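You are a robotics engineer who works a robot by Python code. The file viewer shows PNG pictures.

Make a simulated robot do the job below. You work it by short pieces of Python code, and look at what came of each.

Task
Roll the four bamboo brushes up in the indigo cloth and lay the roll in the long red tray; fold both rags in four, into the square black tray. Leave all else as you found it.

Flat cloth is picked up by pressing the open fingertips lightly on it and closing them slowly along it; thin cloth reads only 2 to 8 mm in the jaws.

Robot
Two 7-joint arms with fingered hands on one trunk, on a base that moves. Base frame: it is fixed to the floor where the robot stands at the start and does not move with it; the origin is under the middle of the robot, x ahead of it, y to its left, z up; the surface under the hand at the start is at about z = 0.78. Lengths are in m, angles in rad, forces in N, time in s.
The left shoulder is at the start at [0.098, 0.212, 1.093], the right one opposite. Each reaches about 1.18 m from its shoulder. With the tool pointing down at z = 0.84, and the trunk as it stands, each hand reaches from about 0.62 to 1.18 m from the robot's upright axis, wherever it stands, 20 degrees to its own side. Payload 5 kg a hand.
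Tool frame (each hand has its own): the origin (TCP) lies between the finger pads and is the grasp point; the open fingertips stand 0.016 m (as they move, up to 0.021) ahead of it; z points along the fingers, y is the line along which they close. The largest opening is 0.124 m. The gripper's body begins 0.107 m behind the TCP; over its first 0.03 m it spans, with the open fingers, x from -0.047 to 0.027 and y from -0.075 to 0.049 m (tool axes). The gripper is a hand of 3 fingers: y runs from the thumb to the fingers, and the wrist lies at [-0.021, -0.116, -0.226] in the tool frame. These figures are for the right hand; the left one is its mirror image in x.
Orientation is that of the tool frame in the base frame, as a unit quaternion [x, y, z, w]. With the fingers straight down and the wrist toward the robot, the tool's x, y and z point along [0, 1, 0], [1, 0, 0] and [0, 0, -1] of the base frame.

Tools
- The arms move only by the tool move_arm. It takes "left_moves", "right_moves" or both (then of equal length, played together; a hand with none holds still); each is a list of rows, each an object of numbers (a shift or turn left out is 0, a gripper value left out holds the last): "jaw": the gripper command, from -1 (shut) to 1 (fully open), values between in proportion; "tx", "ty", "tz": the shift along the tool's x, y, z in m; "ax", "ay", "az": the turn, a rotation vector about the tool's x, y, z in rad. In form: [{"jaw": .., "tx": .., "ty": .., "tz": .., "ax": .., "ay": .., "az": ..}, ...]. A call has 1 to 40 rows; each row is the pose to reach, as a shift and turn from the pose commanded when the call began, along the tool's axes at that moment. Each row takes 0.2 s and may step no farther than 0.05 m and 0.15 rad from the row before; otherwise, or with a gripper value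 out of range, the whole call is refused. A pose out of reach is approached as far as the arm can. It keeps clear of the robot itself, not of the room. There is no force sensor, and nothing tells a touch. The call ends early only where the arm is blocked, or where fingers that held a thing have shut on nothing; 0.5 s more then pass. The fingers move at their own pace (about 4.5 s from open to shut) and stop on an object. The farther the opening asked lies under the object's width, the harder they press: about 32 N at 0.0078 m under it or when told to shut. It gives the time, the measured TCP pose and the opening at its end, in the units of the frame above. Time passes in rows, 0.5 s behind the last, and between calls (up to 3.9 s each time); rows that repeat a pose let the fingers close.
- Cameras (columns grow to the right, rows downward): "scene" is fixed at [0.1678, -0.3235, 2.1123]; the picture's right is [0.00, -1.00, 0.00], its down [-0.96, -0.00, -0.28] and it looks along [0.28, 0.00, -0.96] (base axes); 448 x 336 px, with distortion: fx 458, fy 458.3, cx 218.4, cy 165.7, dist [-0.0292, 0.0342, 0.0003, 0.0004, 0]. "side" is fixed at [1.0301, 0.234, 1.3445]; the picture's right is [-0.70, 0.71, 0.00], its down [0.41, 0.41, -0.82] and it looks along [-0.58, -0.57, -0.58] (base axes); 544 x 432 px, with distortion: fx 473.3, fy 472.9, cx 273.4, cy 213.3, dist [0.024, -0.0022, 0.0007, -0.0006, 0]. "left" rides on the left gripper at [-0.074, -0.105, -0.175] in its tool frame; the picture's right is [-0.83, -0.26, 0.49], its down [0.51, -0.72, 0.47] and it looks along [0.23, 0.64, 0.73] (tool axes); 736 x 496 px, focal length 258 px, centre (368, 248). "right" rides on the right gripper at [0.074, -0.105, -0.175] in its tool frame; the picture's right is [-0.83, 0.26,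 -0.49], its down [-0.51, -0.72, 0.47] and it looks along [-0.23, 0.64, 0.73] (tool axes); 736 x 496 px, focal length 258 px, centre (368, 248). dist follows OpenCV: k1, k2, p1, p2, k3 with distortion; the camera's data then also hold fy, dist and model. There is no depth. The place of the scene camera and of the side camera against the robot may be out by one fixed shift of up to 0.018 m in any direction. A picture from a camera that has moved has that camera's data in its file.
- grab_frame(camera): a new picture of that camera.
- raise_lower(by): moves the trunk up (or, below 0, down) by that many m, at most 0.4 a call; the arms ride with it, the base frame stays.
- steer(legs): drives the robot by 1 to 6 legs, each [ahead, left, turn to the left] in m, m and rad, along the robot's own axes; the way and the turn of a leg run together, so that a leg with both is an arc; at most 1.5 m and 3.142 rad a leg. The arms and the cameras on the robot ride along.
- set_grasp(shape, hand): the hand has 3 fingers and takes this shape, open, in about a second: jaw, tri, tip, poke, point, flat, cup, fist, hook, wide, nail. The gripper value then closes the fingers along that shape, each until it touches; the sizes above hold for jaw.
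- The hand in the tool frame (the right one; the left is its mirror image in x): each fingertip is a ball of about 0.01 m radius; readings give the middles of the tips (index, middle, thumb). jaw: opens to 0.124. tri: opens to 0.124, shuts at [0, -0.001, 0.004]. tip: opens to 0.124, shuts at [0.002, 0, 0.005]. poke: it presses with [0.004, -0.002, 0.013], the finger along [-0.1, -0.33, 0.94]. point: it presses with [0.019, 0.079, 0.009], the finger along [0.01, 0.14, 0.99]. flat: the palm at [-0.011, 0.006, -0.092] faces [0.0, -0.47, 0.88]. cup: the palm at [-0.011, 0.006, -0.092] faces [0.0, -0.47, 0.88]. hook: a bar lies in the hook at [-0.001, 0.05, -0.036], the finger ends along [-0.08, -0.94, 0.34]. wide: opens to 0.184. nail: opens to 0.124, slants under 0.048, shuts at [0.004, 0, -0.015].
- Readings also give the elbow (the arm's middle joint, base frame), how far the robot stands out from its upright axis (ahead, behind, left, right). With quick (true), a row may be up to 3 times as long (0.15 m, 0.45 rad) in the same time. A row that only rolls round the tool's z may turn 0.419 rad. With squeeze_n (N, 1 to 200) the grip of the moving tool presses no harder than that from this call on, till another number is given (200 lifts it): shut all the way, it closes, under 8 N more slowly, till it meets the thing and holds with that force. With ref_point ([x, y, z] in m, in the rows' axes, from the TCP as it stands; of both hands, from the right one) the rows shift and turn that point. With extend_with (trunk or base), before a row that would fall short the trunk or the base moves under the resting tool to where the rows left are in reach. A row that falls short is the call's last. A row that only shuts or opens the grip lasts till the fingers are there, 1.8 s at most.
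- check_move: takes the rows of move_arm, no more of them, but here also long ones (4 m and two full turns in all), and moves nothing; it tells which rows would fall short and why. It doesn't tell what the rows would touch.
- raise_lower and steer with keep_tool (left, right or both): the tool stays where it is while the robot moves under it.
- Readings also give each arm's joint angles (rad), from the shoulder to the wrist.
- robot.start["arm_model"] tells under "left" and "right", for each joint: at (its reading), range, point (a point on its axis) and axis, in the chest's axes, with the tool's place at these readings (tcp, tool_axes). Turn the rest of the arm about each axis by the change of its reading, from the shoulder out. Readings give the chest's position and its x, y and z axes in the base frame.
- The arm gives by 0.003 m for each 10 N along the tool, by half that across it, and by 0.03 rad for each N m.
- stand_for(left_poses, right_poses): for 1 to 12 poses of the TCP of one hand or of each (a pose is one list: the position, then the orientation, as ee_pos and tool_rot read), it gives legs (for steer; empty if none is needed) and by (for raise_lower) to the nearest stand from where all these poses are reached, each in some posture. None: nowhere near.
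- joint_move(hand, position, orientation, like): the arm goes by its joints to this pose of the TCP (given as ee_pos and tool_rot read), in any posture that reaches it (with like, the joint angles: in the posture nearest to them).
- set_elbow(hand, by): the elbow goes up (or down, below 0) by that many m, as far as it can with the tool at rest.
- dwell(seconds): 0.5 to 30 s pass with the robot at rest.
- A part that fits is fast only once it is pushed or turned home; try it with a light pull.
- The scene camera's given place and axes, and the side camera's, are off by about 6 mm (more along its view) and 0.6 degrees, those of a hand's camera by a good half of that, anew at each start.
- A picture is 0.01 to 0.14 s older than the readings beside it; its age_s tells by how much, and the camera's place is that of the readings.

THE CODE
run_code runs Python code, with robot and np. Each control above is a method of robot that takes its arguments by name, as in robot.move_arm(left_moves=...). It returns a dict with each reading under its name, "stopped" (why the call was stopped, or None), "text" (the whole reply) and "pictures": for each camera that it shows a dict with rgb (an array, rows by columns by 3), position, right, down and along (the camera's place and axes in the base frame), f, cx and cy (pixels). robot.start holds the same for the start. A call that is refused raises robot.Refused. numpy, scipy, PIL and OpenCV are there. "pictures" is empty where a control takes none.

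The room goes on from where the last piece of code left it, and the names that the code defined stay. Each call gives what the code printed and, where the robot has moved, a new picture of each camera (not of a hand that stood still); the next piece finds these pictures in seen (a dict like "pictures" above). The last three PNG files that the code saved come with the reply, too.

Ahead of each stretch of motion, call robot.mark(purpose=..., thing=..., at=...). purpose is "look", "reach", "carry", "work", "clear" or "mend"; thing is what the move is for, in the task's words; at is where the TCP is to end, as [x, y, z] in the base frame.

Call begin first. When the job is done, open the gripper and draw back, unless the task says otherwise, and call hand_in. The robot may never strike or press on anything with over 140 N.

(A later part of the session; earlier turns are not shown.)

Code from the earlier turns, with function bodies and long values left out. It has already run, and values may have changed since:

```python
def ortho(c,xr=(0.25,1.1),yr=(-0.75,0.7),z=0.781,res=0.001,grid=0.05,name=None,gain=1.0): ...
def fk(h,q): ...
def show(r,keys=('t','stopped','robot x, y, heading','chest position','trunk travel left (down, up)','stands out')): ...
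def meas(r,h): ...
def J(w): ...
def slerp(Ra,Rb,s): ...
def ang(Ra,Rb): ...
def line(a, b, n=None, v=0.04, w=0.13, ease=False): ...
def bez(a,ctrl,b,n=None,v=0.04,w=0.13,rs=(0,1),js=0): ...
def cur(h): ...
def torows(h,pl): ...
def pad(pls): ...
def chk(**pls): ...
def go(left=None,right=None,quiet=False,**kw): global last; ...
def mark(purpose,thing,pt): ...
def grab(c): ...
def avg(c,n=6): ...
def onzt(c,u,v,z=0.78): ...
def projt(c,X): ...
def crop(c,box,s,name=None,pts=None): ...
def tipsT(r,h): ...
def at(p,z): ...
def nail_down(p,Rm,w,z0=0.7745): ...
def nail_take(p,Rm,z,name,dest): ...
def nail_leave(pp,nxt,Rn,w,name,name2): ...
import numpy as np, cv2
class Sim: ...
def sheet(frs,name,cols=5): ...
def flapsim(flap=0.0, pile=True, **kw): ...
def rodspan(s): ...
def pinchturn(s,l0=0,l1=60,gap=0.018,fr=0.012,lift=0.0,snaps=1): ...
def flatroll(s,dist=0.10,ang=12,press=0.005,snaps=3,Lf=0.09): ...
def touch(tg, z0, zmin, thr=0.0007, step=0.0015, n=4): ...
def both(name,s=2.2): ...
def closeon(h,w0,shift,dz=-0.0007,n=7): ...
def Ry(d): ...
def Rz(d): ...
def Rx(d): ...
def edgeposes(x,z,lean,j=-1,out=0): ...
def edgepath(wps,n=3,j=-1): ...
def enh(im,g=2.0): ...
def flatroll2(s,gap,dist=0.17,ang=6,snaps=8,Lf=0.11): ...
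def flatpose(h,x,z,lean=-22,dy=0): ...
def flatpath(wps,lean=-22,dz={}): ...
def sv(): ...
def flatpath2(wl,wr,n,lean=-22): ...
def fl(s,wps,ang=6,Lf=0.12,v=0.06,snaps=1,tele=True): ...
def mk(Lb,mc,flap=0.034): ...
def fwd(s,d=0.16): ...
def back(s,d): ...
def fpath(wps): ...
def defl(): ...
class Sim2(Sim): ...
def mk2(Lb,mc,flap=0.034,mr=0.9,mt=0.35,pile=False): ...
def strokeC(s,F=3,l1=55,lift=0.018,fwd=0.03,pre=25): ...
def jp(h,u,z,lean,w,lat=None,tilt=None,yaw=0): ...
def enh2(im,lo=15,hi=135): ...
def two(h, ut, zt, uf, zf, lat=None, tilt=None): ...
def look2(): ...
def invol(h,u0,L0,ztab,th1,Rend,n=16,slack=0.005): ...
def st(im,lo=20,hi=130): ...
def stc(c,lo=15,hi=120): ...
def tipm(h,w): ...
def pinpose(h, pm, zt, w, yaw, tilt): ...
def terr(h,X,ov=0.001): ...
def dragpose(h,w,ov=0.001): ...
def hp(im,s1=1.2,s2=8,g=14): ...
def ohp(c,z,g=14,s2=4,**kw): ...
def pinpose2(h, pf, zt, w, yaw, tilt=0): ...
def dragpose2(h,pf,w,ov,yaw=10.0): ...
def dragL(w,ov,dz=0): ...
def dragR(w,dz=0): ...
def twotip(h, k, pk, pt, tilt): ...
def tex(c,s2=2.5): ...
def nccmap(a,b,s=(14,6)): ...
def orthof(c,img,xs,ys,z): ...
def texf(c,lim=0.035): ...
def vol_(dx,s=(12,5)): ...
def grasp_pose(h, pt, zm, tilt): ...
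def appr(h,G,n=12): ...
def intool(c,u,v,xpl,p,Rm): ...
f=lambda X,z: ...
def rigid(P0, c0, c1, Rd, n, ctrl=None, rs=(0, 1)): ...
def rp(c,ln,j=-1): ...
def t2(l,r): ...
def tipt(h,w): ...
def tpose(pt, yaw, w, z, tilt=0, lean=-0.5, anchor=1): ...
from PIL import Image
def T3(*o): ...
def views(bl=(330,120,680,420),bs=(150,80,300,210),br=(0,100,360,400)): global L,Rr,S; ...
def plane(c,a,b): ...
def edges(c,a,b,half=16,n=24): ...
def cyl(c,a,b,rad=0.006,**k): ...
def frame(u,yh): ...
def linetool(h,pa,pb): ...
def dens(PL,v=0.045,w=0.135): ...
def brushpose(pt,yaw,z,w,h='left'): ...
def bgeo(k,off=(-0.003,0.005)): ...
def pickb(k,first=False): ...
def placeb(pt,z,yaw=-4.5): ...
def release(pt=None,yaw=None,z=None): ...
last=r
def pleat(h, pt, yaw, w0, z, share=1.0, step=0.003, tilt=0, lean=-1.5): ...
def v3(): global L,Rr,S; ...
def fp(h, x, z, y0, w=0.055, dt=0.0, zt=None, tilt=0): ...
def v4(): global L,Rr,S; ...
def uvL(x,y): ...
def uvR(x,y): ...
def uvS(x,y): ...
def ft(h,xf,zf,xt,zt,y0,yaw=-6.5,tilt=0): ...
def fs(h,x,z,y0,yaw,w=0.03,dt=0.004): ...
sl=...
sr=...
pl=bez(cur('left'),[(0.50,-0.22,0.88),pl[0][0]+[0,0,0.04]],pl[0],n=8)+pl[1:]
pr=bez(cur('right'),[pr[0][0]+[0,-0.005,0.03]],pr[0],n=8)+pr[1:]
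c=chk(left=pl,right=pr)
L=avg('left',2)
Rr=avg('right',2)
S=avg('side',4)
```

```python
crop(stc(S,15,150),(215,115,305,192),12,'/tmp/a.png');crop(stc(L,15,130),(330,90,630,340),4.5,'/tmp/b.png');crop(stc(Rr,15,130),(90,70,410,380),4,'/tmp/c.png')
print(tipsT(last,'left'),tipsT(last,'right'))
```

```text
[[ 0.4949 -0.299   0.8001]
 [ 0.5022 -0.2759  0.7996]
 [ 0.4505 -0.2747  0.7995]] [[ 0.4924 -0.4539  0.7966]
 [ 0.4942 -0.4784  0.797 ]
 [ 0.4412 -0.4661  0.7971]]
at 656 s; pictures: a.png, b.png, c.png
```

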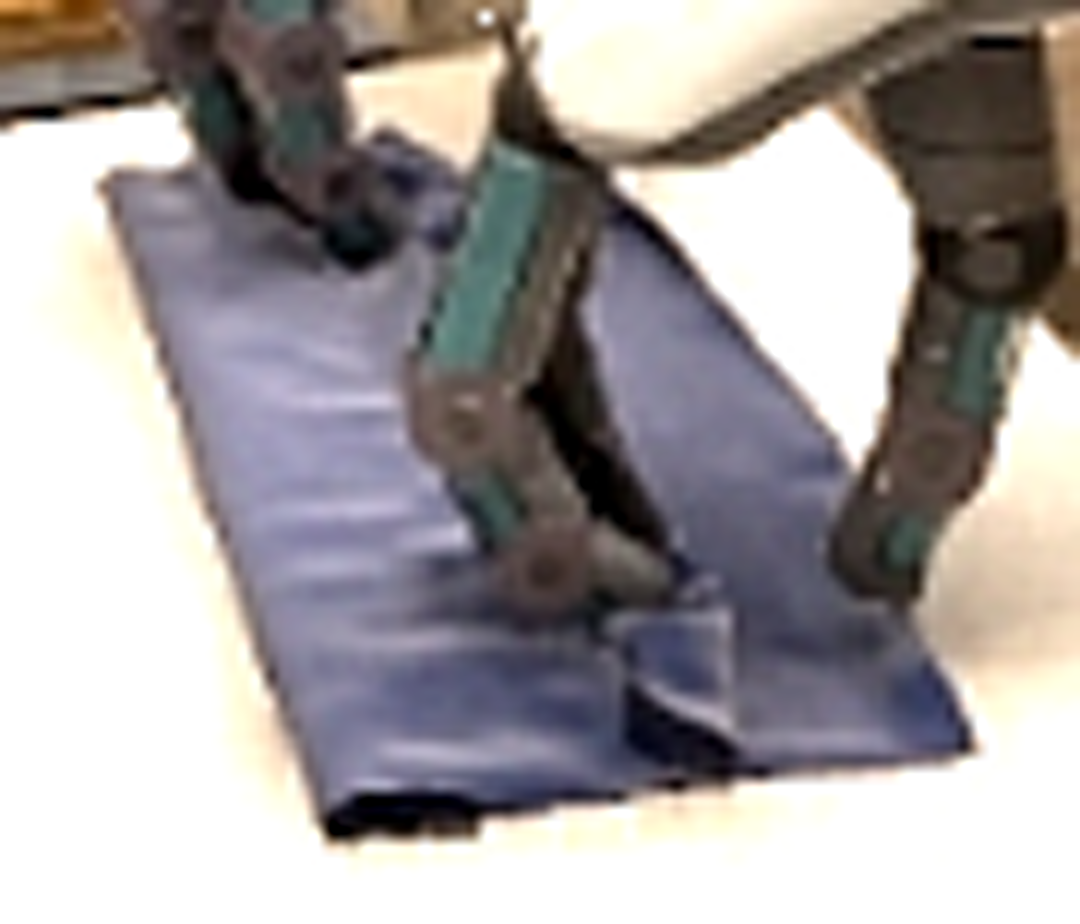

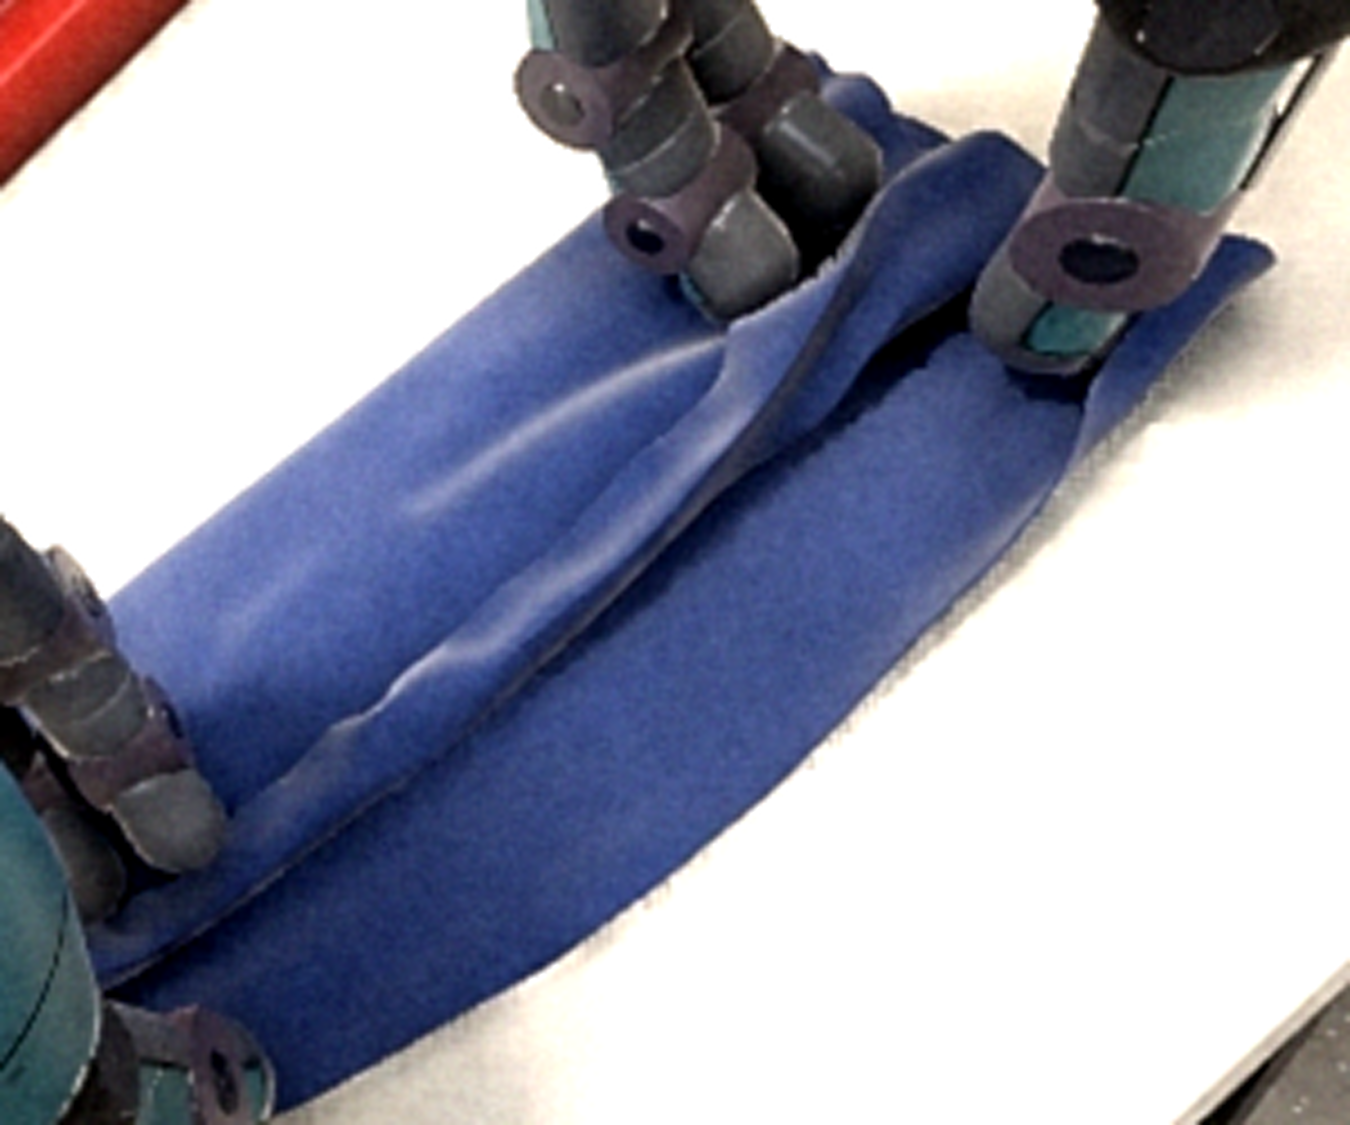

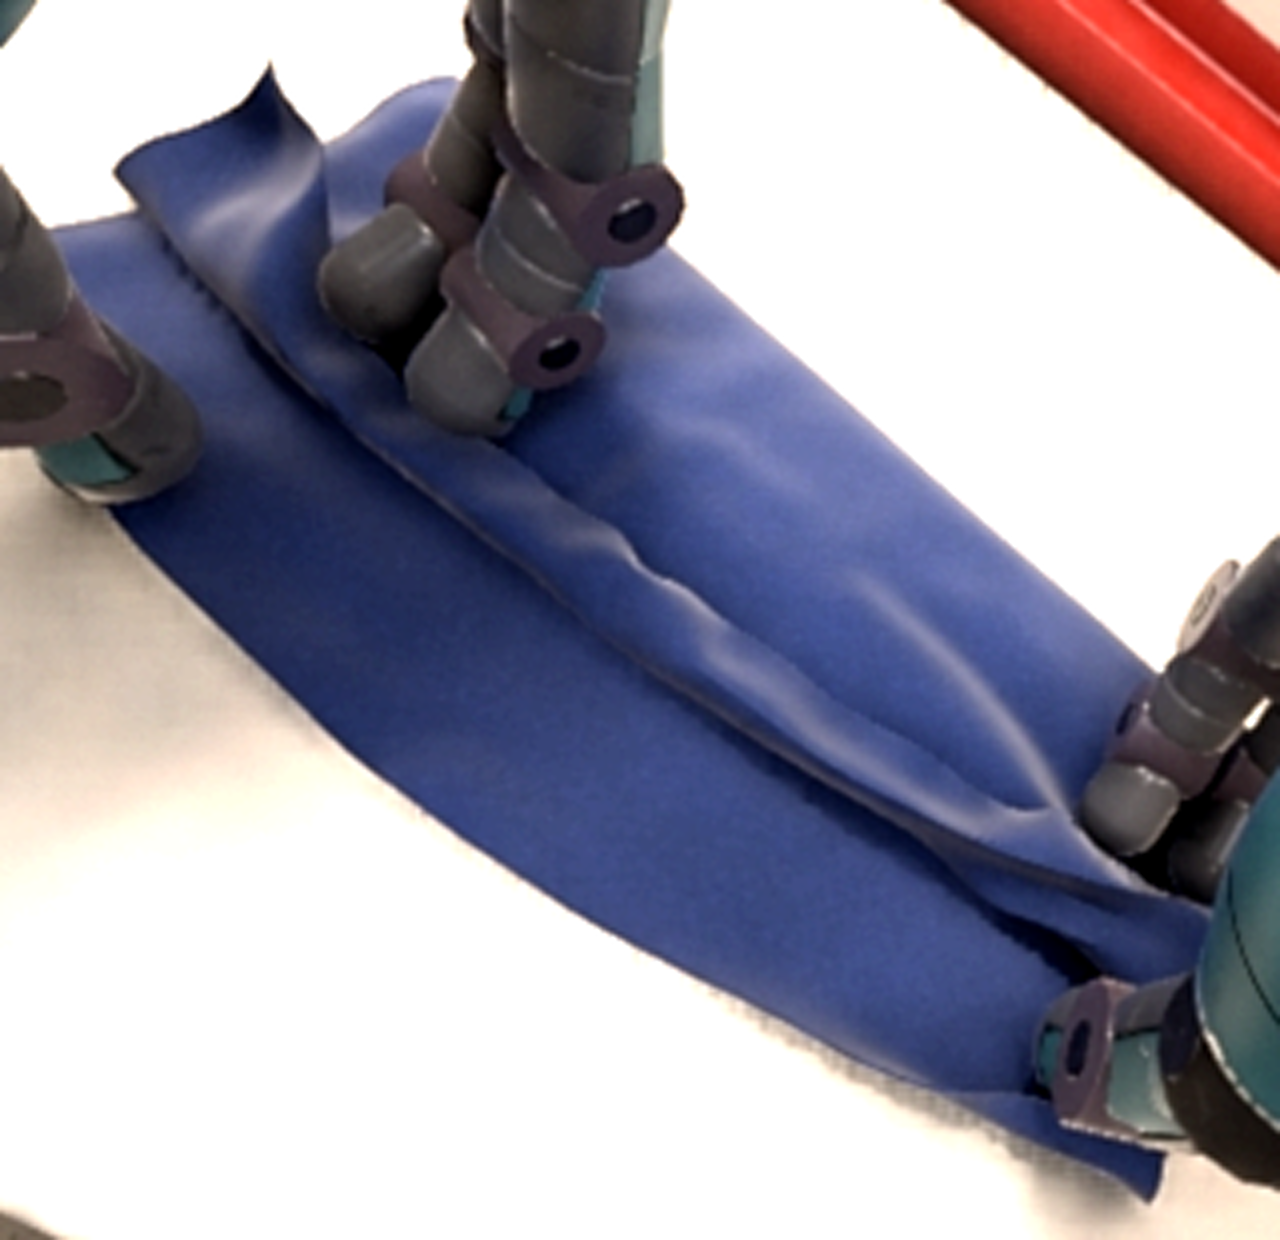

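```python
e=np.array([np.cos(np.radians(-7)),np.sin(np.radians(-7)),0])
P0={'left':np.array([0.529,-0.303,0.8065]),'right':np.array([0.505,-0.466,0.8035])}
YW={'left':-18,'right':3}
D={'left':0.045,'right':0.055}
PL={}
for h in P0:
    f=lambda d,dz=0:pinpose2(h,P0[h]+e*d+np.array([0,0,dz]),P0[h][2]+dz+0.004,0.034,YW[h])[0]
    a=cur(h);up=f(0,0.006)
    rows=bez(a,[a[0]+[0,0,0.02],up[0]+[0,0,0.008]],up,n=5)+[f(0,0.002),f(0,0)]
    rows+=[f(D[h]*i/10) for i in range(1,11)]
    PL[h]=rows
chk(**PL)
mark('work','indigo cloth',PL['left'][-1][0])
r=go(**PL)
v3()
```

```text
CHECK every row is in reach
left fingertips at the last pose, as now bent (base frame): [[0.392, -0.521, 0.806], [0.408, -0.503, 0.806], [0.361, -0.48, 0.81]]
right fingertips at the last pose, as now bent (base frame): [[0.325, -0.646, 0.803], [0.317, -0.668, 0.803], [0.275, -0.635, 0.807]]
t 659.4 left at [ 0.5474 -0.3037  0.813 ] err mm [0.1 0.1 0.1] rot [-0.    -0.002 -0.   ] w 0.0329 tips [[-0.009, 0.0258, 0.0048], [0.015, 0.0267, 0.005], [0.0005, -0.0269, 0.005]]
t 659.4 right at [ 0.5332 -0.47    0.8092] err mm [ 0.2  0.4 -0.7] rot [ 0.004 -0.001  0.005] w 0.0322 tips [[0.0082, 0.0274, 0.0054], [-0.0158, 0.0275, 0.0048], [-0.0002, -0.0281, 0.0039]]
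at 660 s; pictures: scene, right, left, side, a.png, b.png, c.png
```

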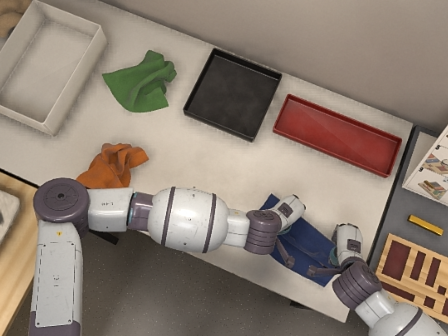

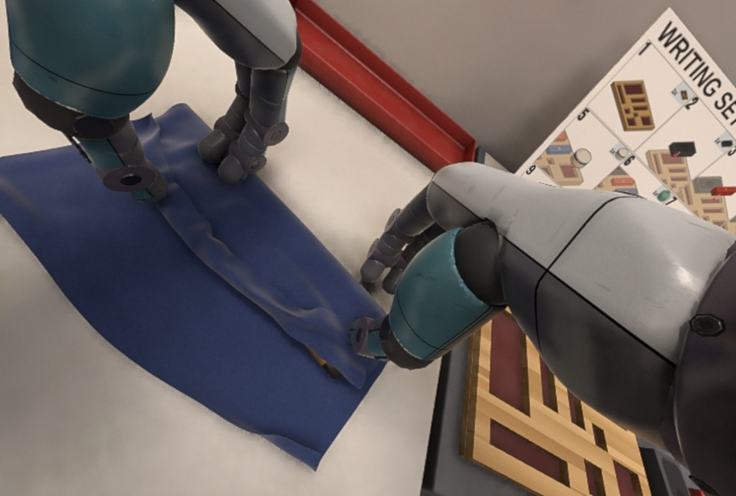

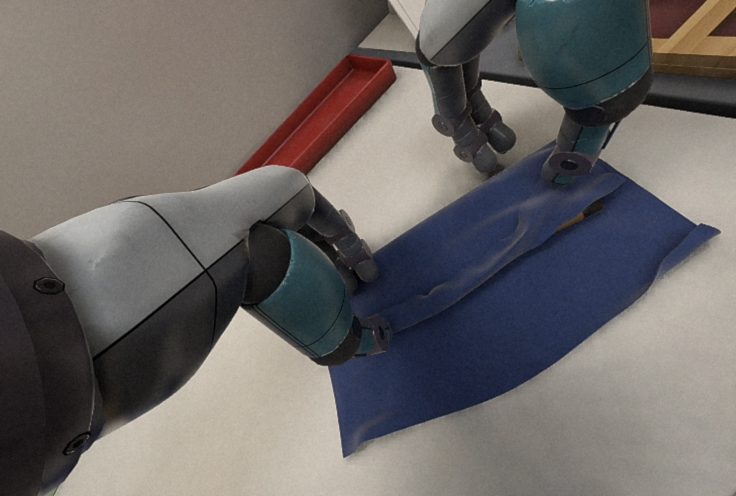

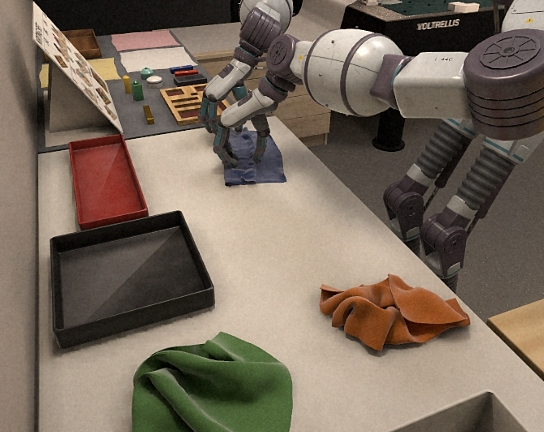

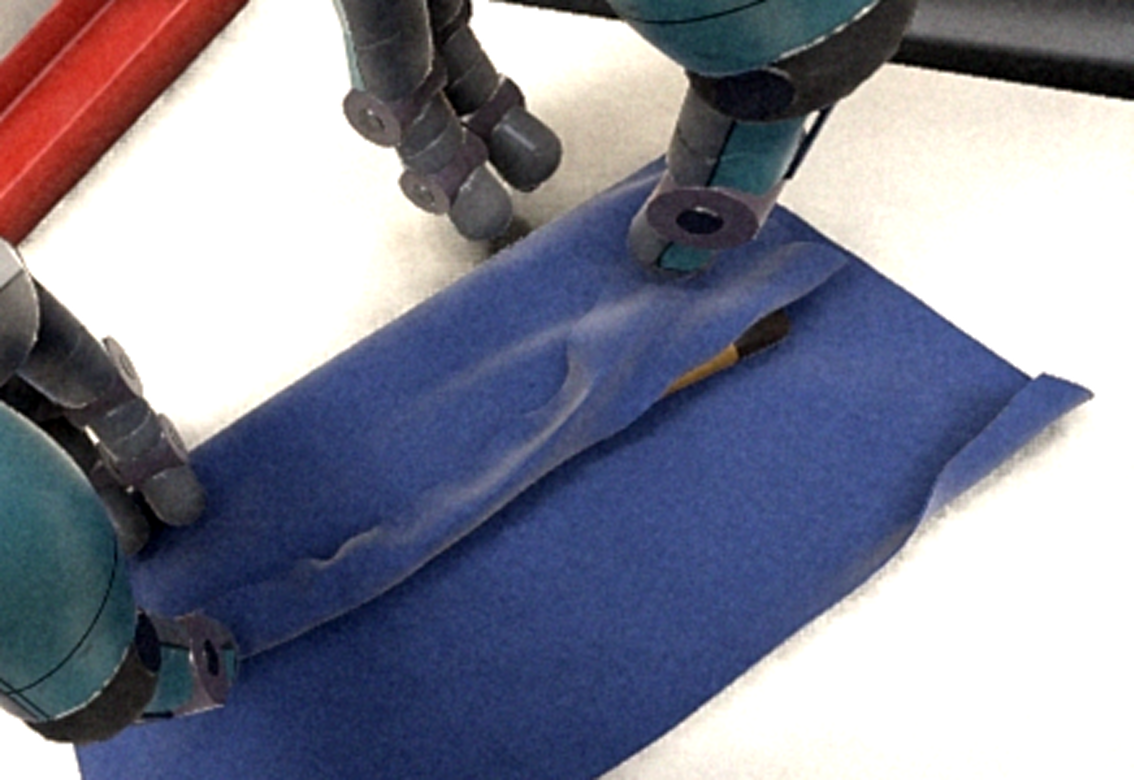

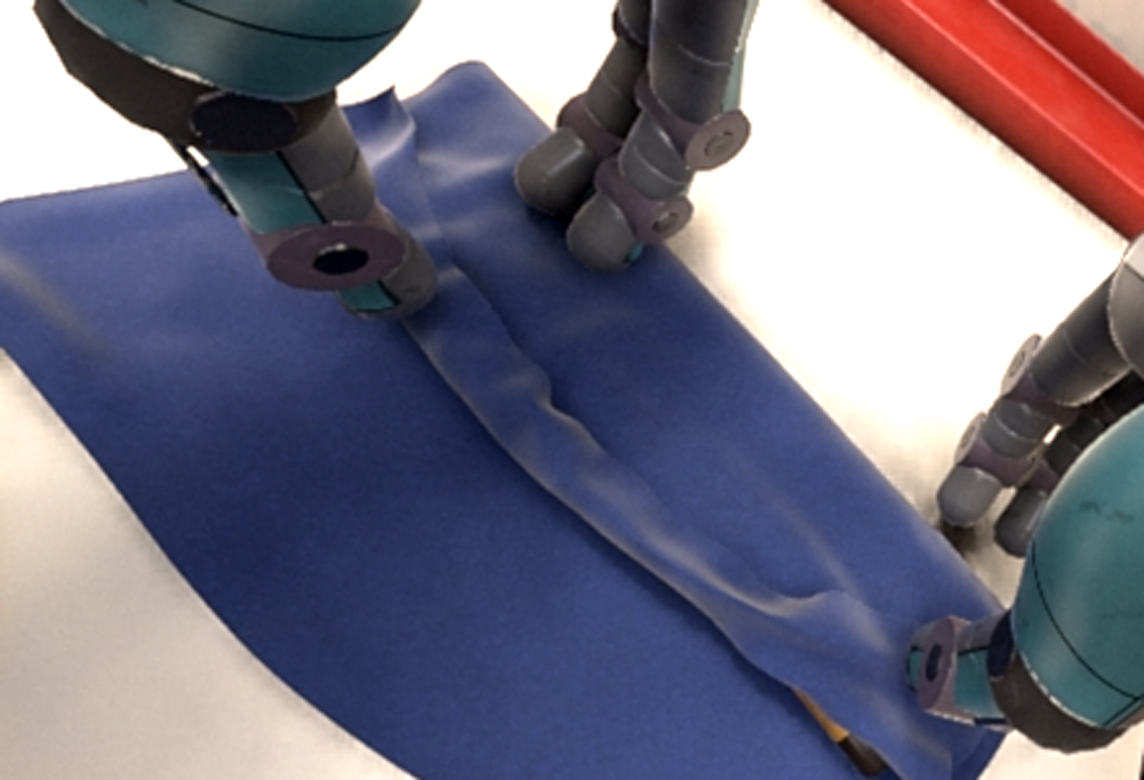

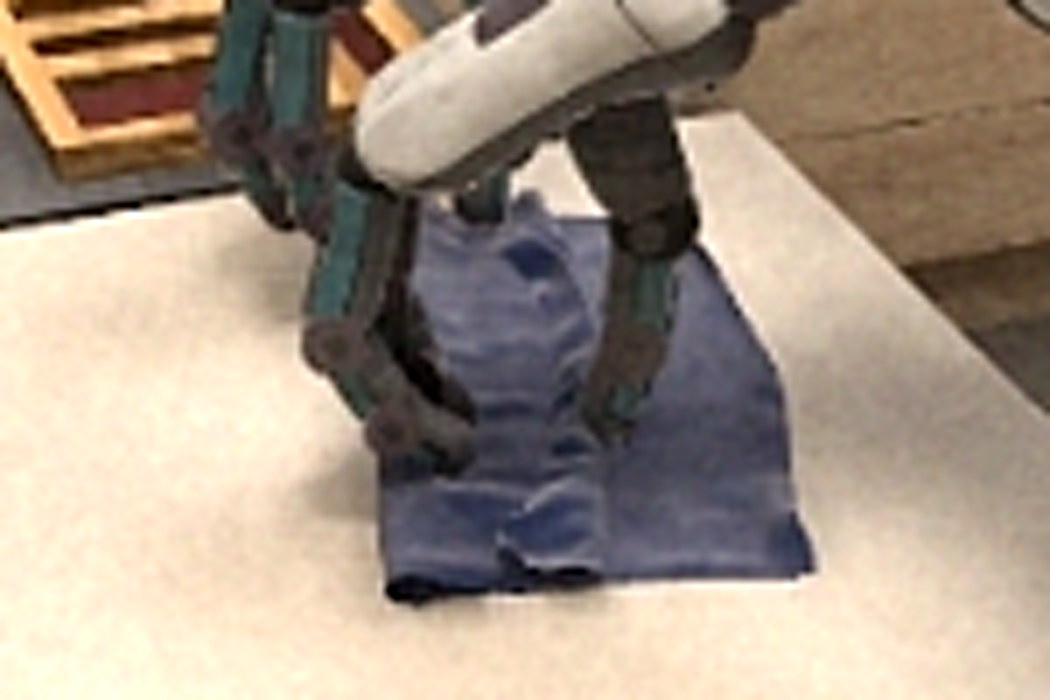

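```python
L=avg('left',2);Rr=avg('right',2);S=avg('side',4)
a=ortho(stc(L,10,150),(0.38,0.64),(-0.56,-0.18),z=0.786,res=0.0004,grid=0.02,name='/tmp/a.png')
a=ortho(stc(Rr,10,150),(0.38,0.64),(-0.56,-0.18),z=0.783,res=0.0004,grid=0.02,name='/tmp/b.png')
a=ortho(stc(S,10,190),(0.38,0.64),(-0.56,-0.18),z=0.783,res=0.0004,grid=0.02,name='/tmp/c.png')
print(T3((L,300+785/2.6,80+322/2.6),(Rr,875/2.6,80+770/2.6)))
print(T3((L,300+737/2.6,80+350/2.6),(Rr,843/2.6,80+738/2.6)))
```

```text
(array([ 0.4767, -0.4716,  0.7923]), [0.002, 0.002])
(array([ 0.4802, -0.4593,  0.792 ]), [0.002, 0.002])
at 660 s; pictures: a.png, b.png, c.png
```

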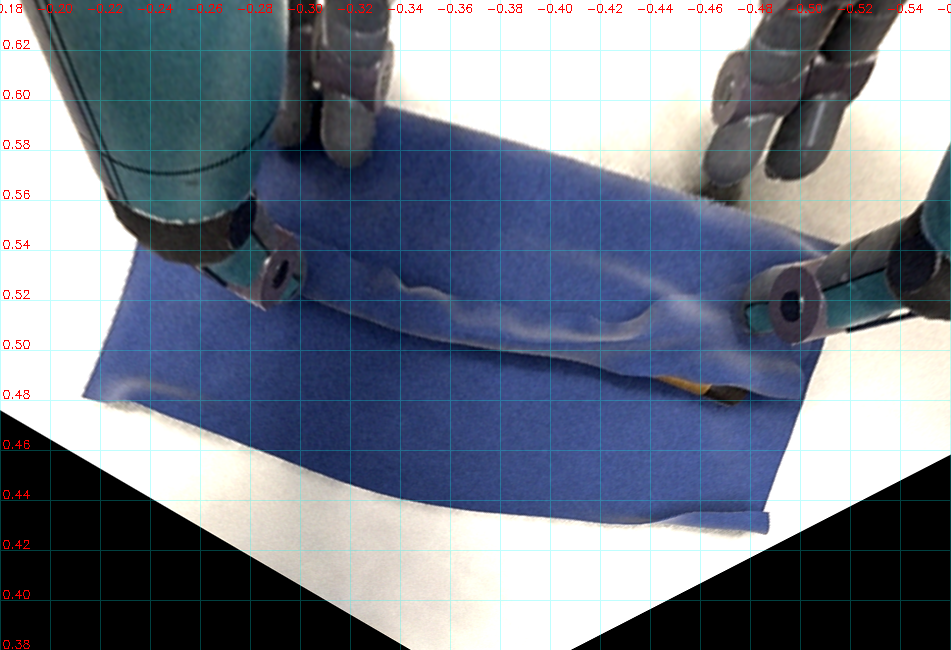

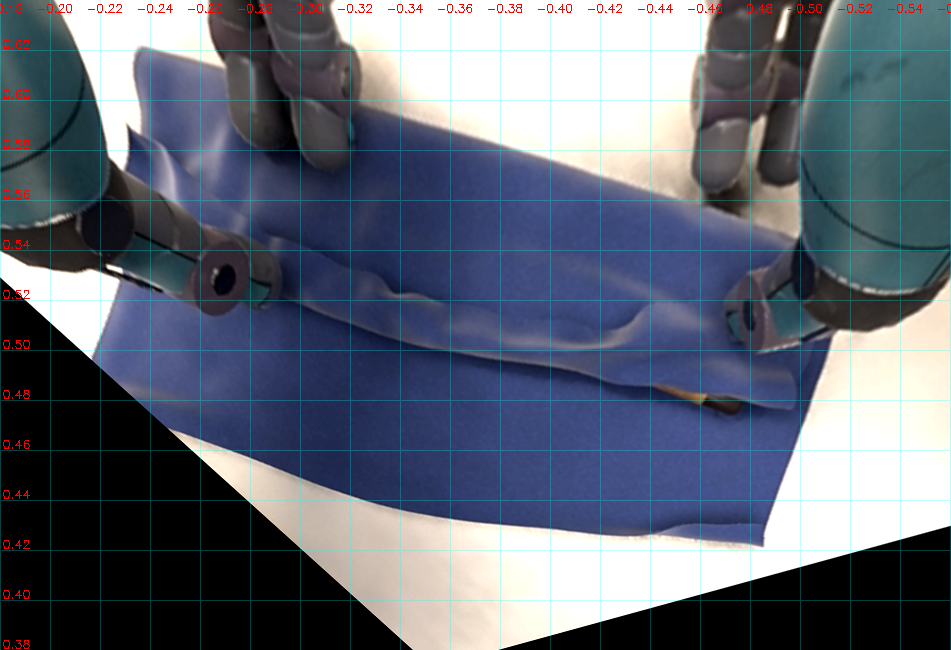

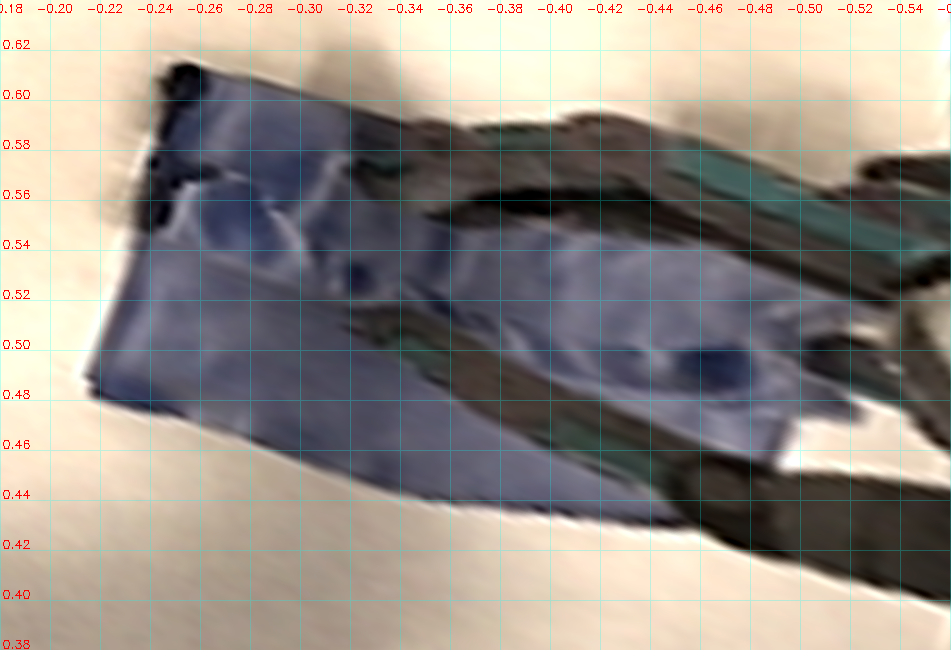

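```python
uL=np.array([np.cos(np.radians(-60)),np.sin(np.radians(-60)),0])
CL=np.array([0.482,-0.213,0])
dl,cl=pleat('left',CL+uL*(0.004+0.026),-60,0.030,0.7962,share=0.0)
uR=np.array([np.cos(np.radians(12)),np.sin(np.radians(12)),0])
FR=np.array([0.452,-0.463,0])
dr,cr=pleat('right',FR-uR*0.022,12,0.024,0.7945,share=0.0)
PL={}
for h,d in(('left',dl),('right',dr)):
    a=cur(h);up=(d[0]+[0,0,0.016],d[1],d[2])
    PL[h]=bez(a,[a[0]+[0,0,0.05],up[0]+[0,0,0.04]],up,n=9,rs=(0.1,0.9))
chk(**PL)
mark('reach','indigo cloth',dl[0])
r=go(**PL)
L=avg('left',2);Rr=avg('right',2)
def tp(h,P): 
    w=(P[2]+1)/2*0.124;return P[0]+tipm(h,w)@P[1].T
def show(c,h,P,name,s=4,m=110,lo=10,hi=150):
    pts=tp(h,P)-[0,0,0.009];u,v=projt(c,pts).mean(0).astype(int)
    x0=max(0,u-m-30);y0=max(0,v-m)
    crop(stc(c,lo,hi),(x0,y0,min(736,x0+2*m+60),min(496,y0+2*m)),s,name,pts)
show(L,'left',dl,'/tmp/a.png');show(Rr,'right',dr,'/tmp/b.png')
ortho(stc(Rr,10,150),(0.38,0.64),(-0.56,-0.18),z=0.783,res=0.0004,grid=0.02,name='/tmp/c.png');
```

```text
CHECK every row is in reach
left fingertips at the last pose, as now bent (base frame): [[0.353, -0.445, 0.808], [0.377, -0.443, 0.808], [0.356, -0.391, 0.807]]
right fingertips at the last pose, as now bent (base frame): [[0.235, -0.599, 0.806], [0.23, -0.622, 0.806], [0.179, -0.595, 0.806]]
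t 661.8 left at [ 0.4964 -0.2392  0.8122] err mm [-0.6 -0.2  0. ] rot [-0.003  0.002  0.003] w 0.0317 tips [[-0.0088, 0.0242, 0.0058], [0.015, 0.0244, 0.0042], [0.0, -0.026, 0.0027]]
t 661.8 right at [ 0.4299 -0.4677  0.8104] err mm [-0.5 -0.1 -0.1] rot [ 0.001  0.002 -0.001] w 0.0265 tips [[0.0079, 0.0219, 0.0054], [-0.0161, 0.0203, 0.0038], [0.0, -0.0226, 0.0027]]
at 662 s; pictures: scene, right, left, side, a.png, b.png, c.png
```

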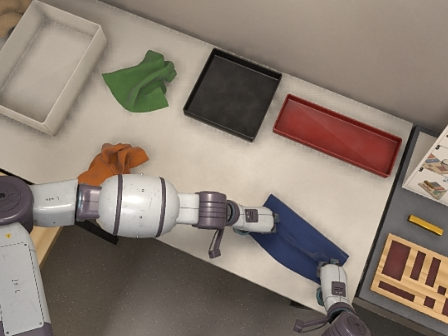

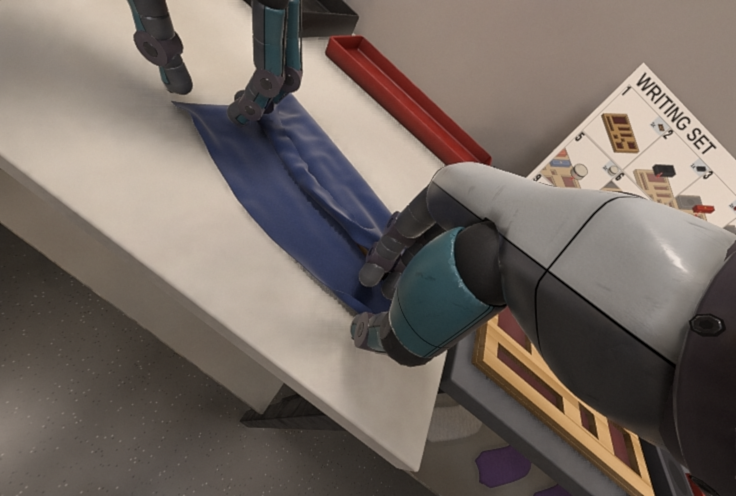

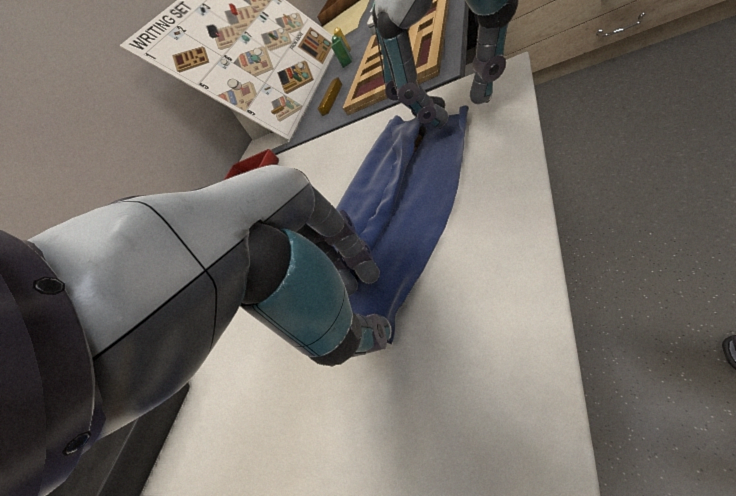

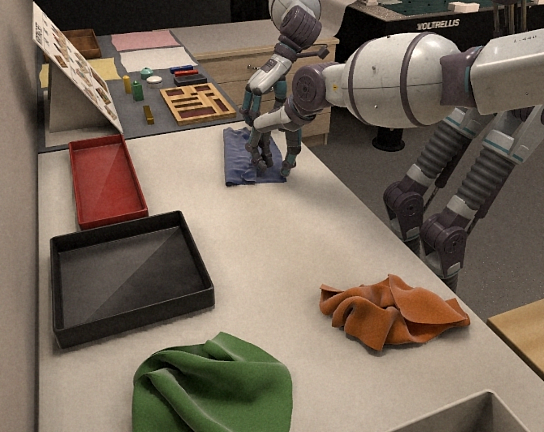

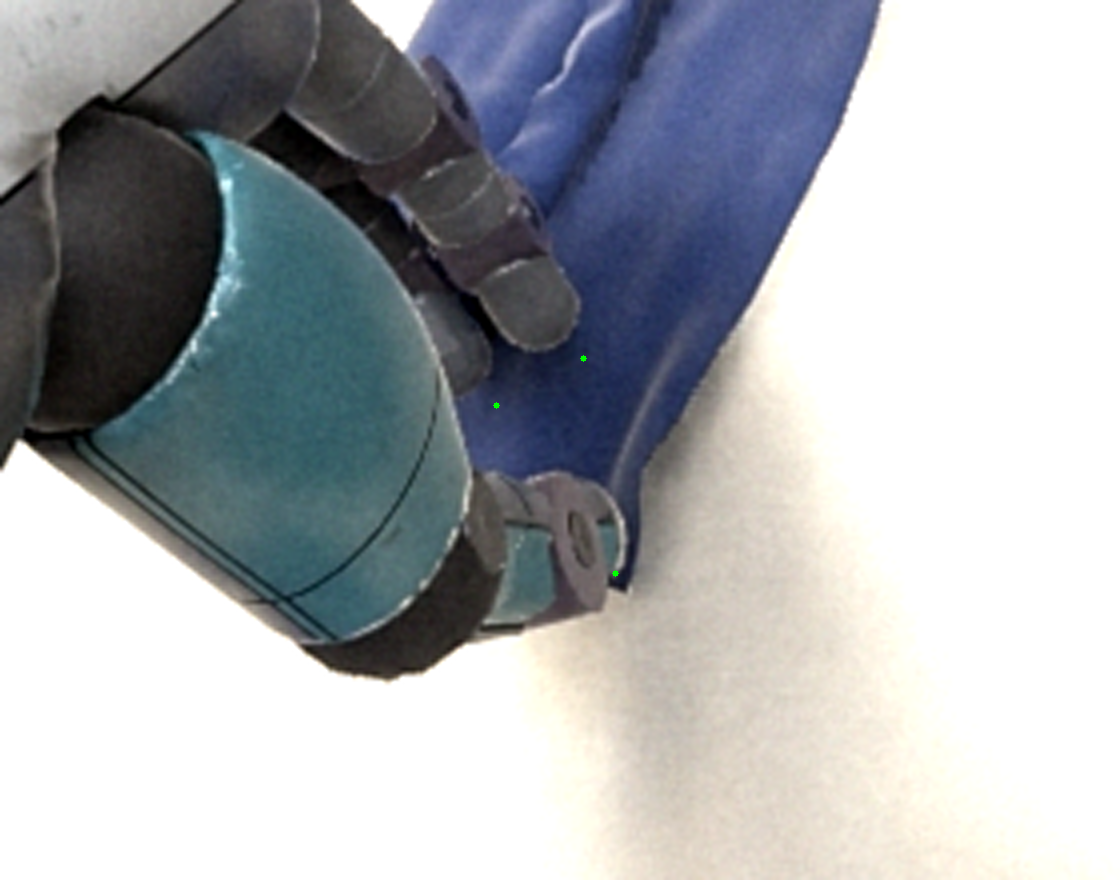

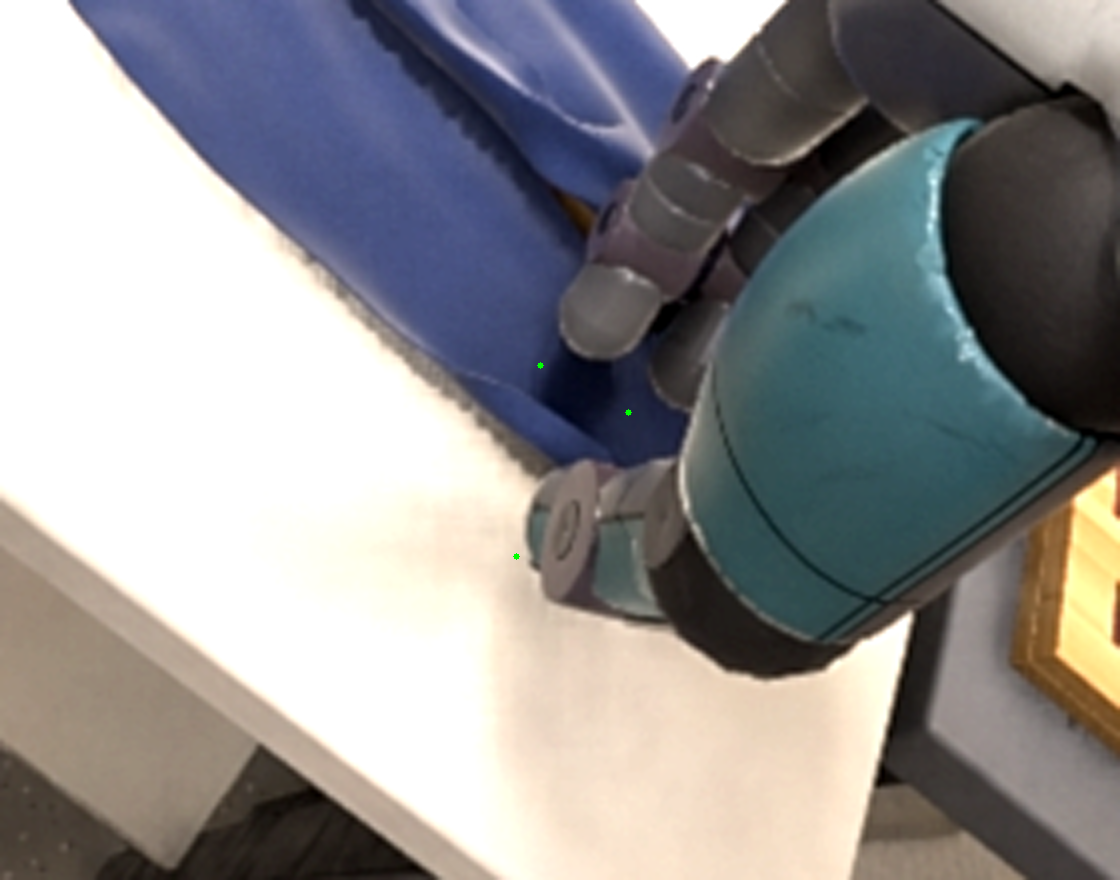

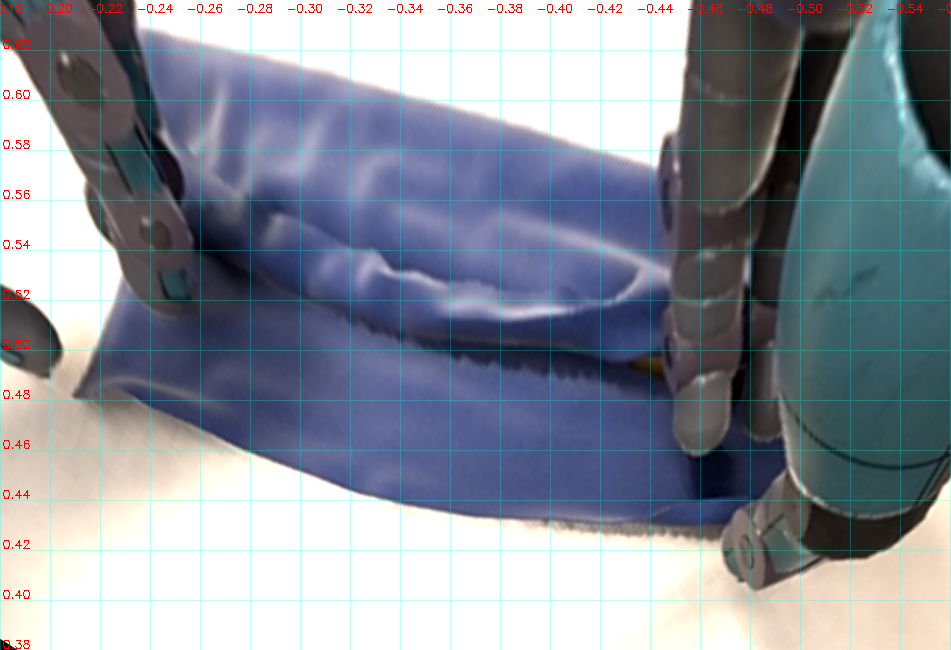

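```python
dl,cl=pleat('left',CL+uL*(0.006+0.026),-60,0.030,0.7962,share=0.0)
dr,cr=pleat('right',FR-uR*0.022,12,0.024,0.7940,share=0.0)
PL={'left':line(cur('left'),dl,n=3)+[dl]+cl+[cl[-1]]*2,'right':line(cur('right'),dr,n=3)+[dr]+cr+[cr[-1]]*4}
mark('reach','indigo cloth',cl[-1][0])
r=go(**PL,squeeze_n=25)
L=avg('left',2);Rr=avg('right',2)
show(L,'left',cur('left'),'/tmp/a.png');show(Rr,'right',cur('right'),'/tmp/b.png')
crop(stc(avg('side',3),15,170),(205,115,315,200),9,'/tmp/c.png');
```

```text
t 665.5 left at [ 0.5046 -0.2536  0.7971] err mm [-0.9  0.1  0.9] rot [-0.003  0.002  0.005] w 0.0055 tips [[-0.0099, 0.0107, 0.0041], [0.0149, 0.0074, 0.0021], [-0.0007, -0.0038, -0.0001]]
t 665.5 right at [ 0.4415 -0.4644  0.7945] err mm [-0.7  0.6  0.5] rot [ 0.001  0.002 -0.001] w 0.0014 tips [[0.0091, 0.008, 0.0042], [-0.0147, 0.0077, 0.0025], [-0.001, -0.0033, 0.0018]]
at 667 s; pictures: scene, right, left, side, a.png, b.png, c.png
```

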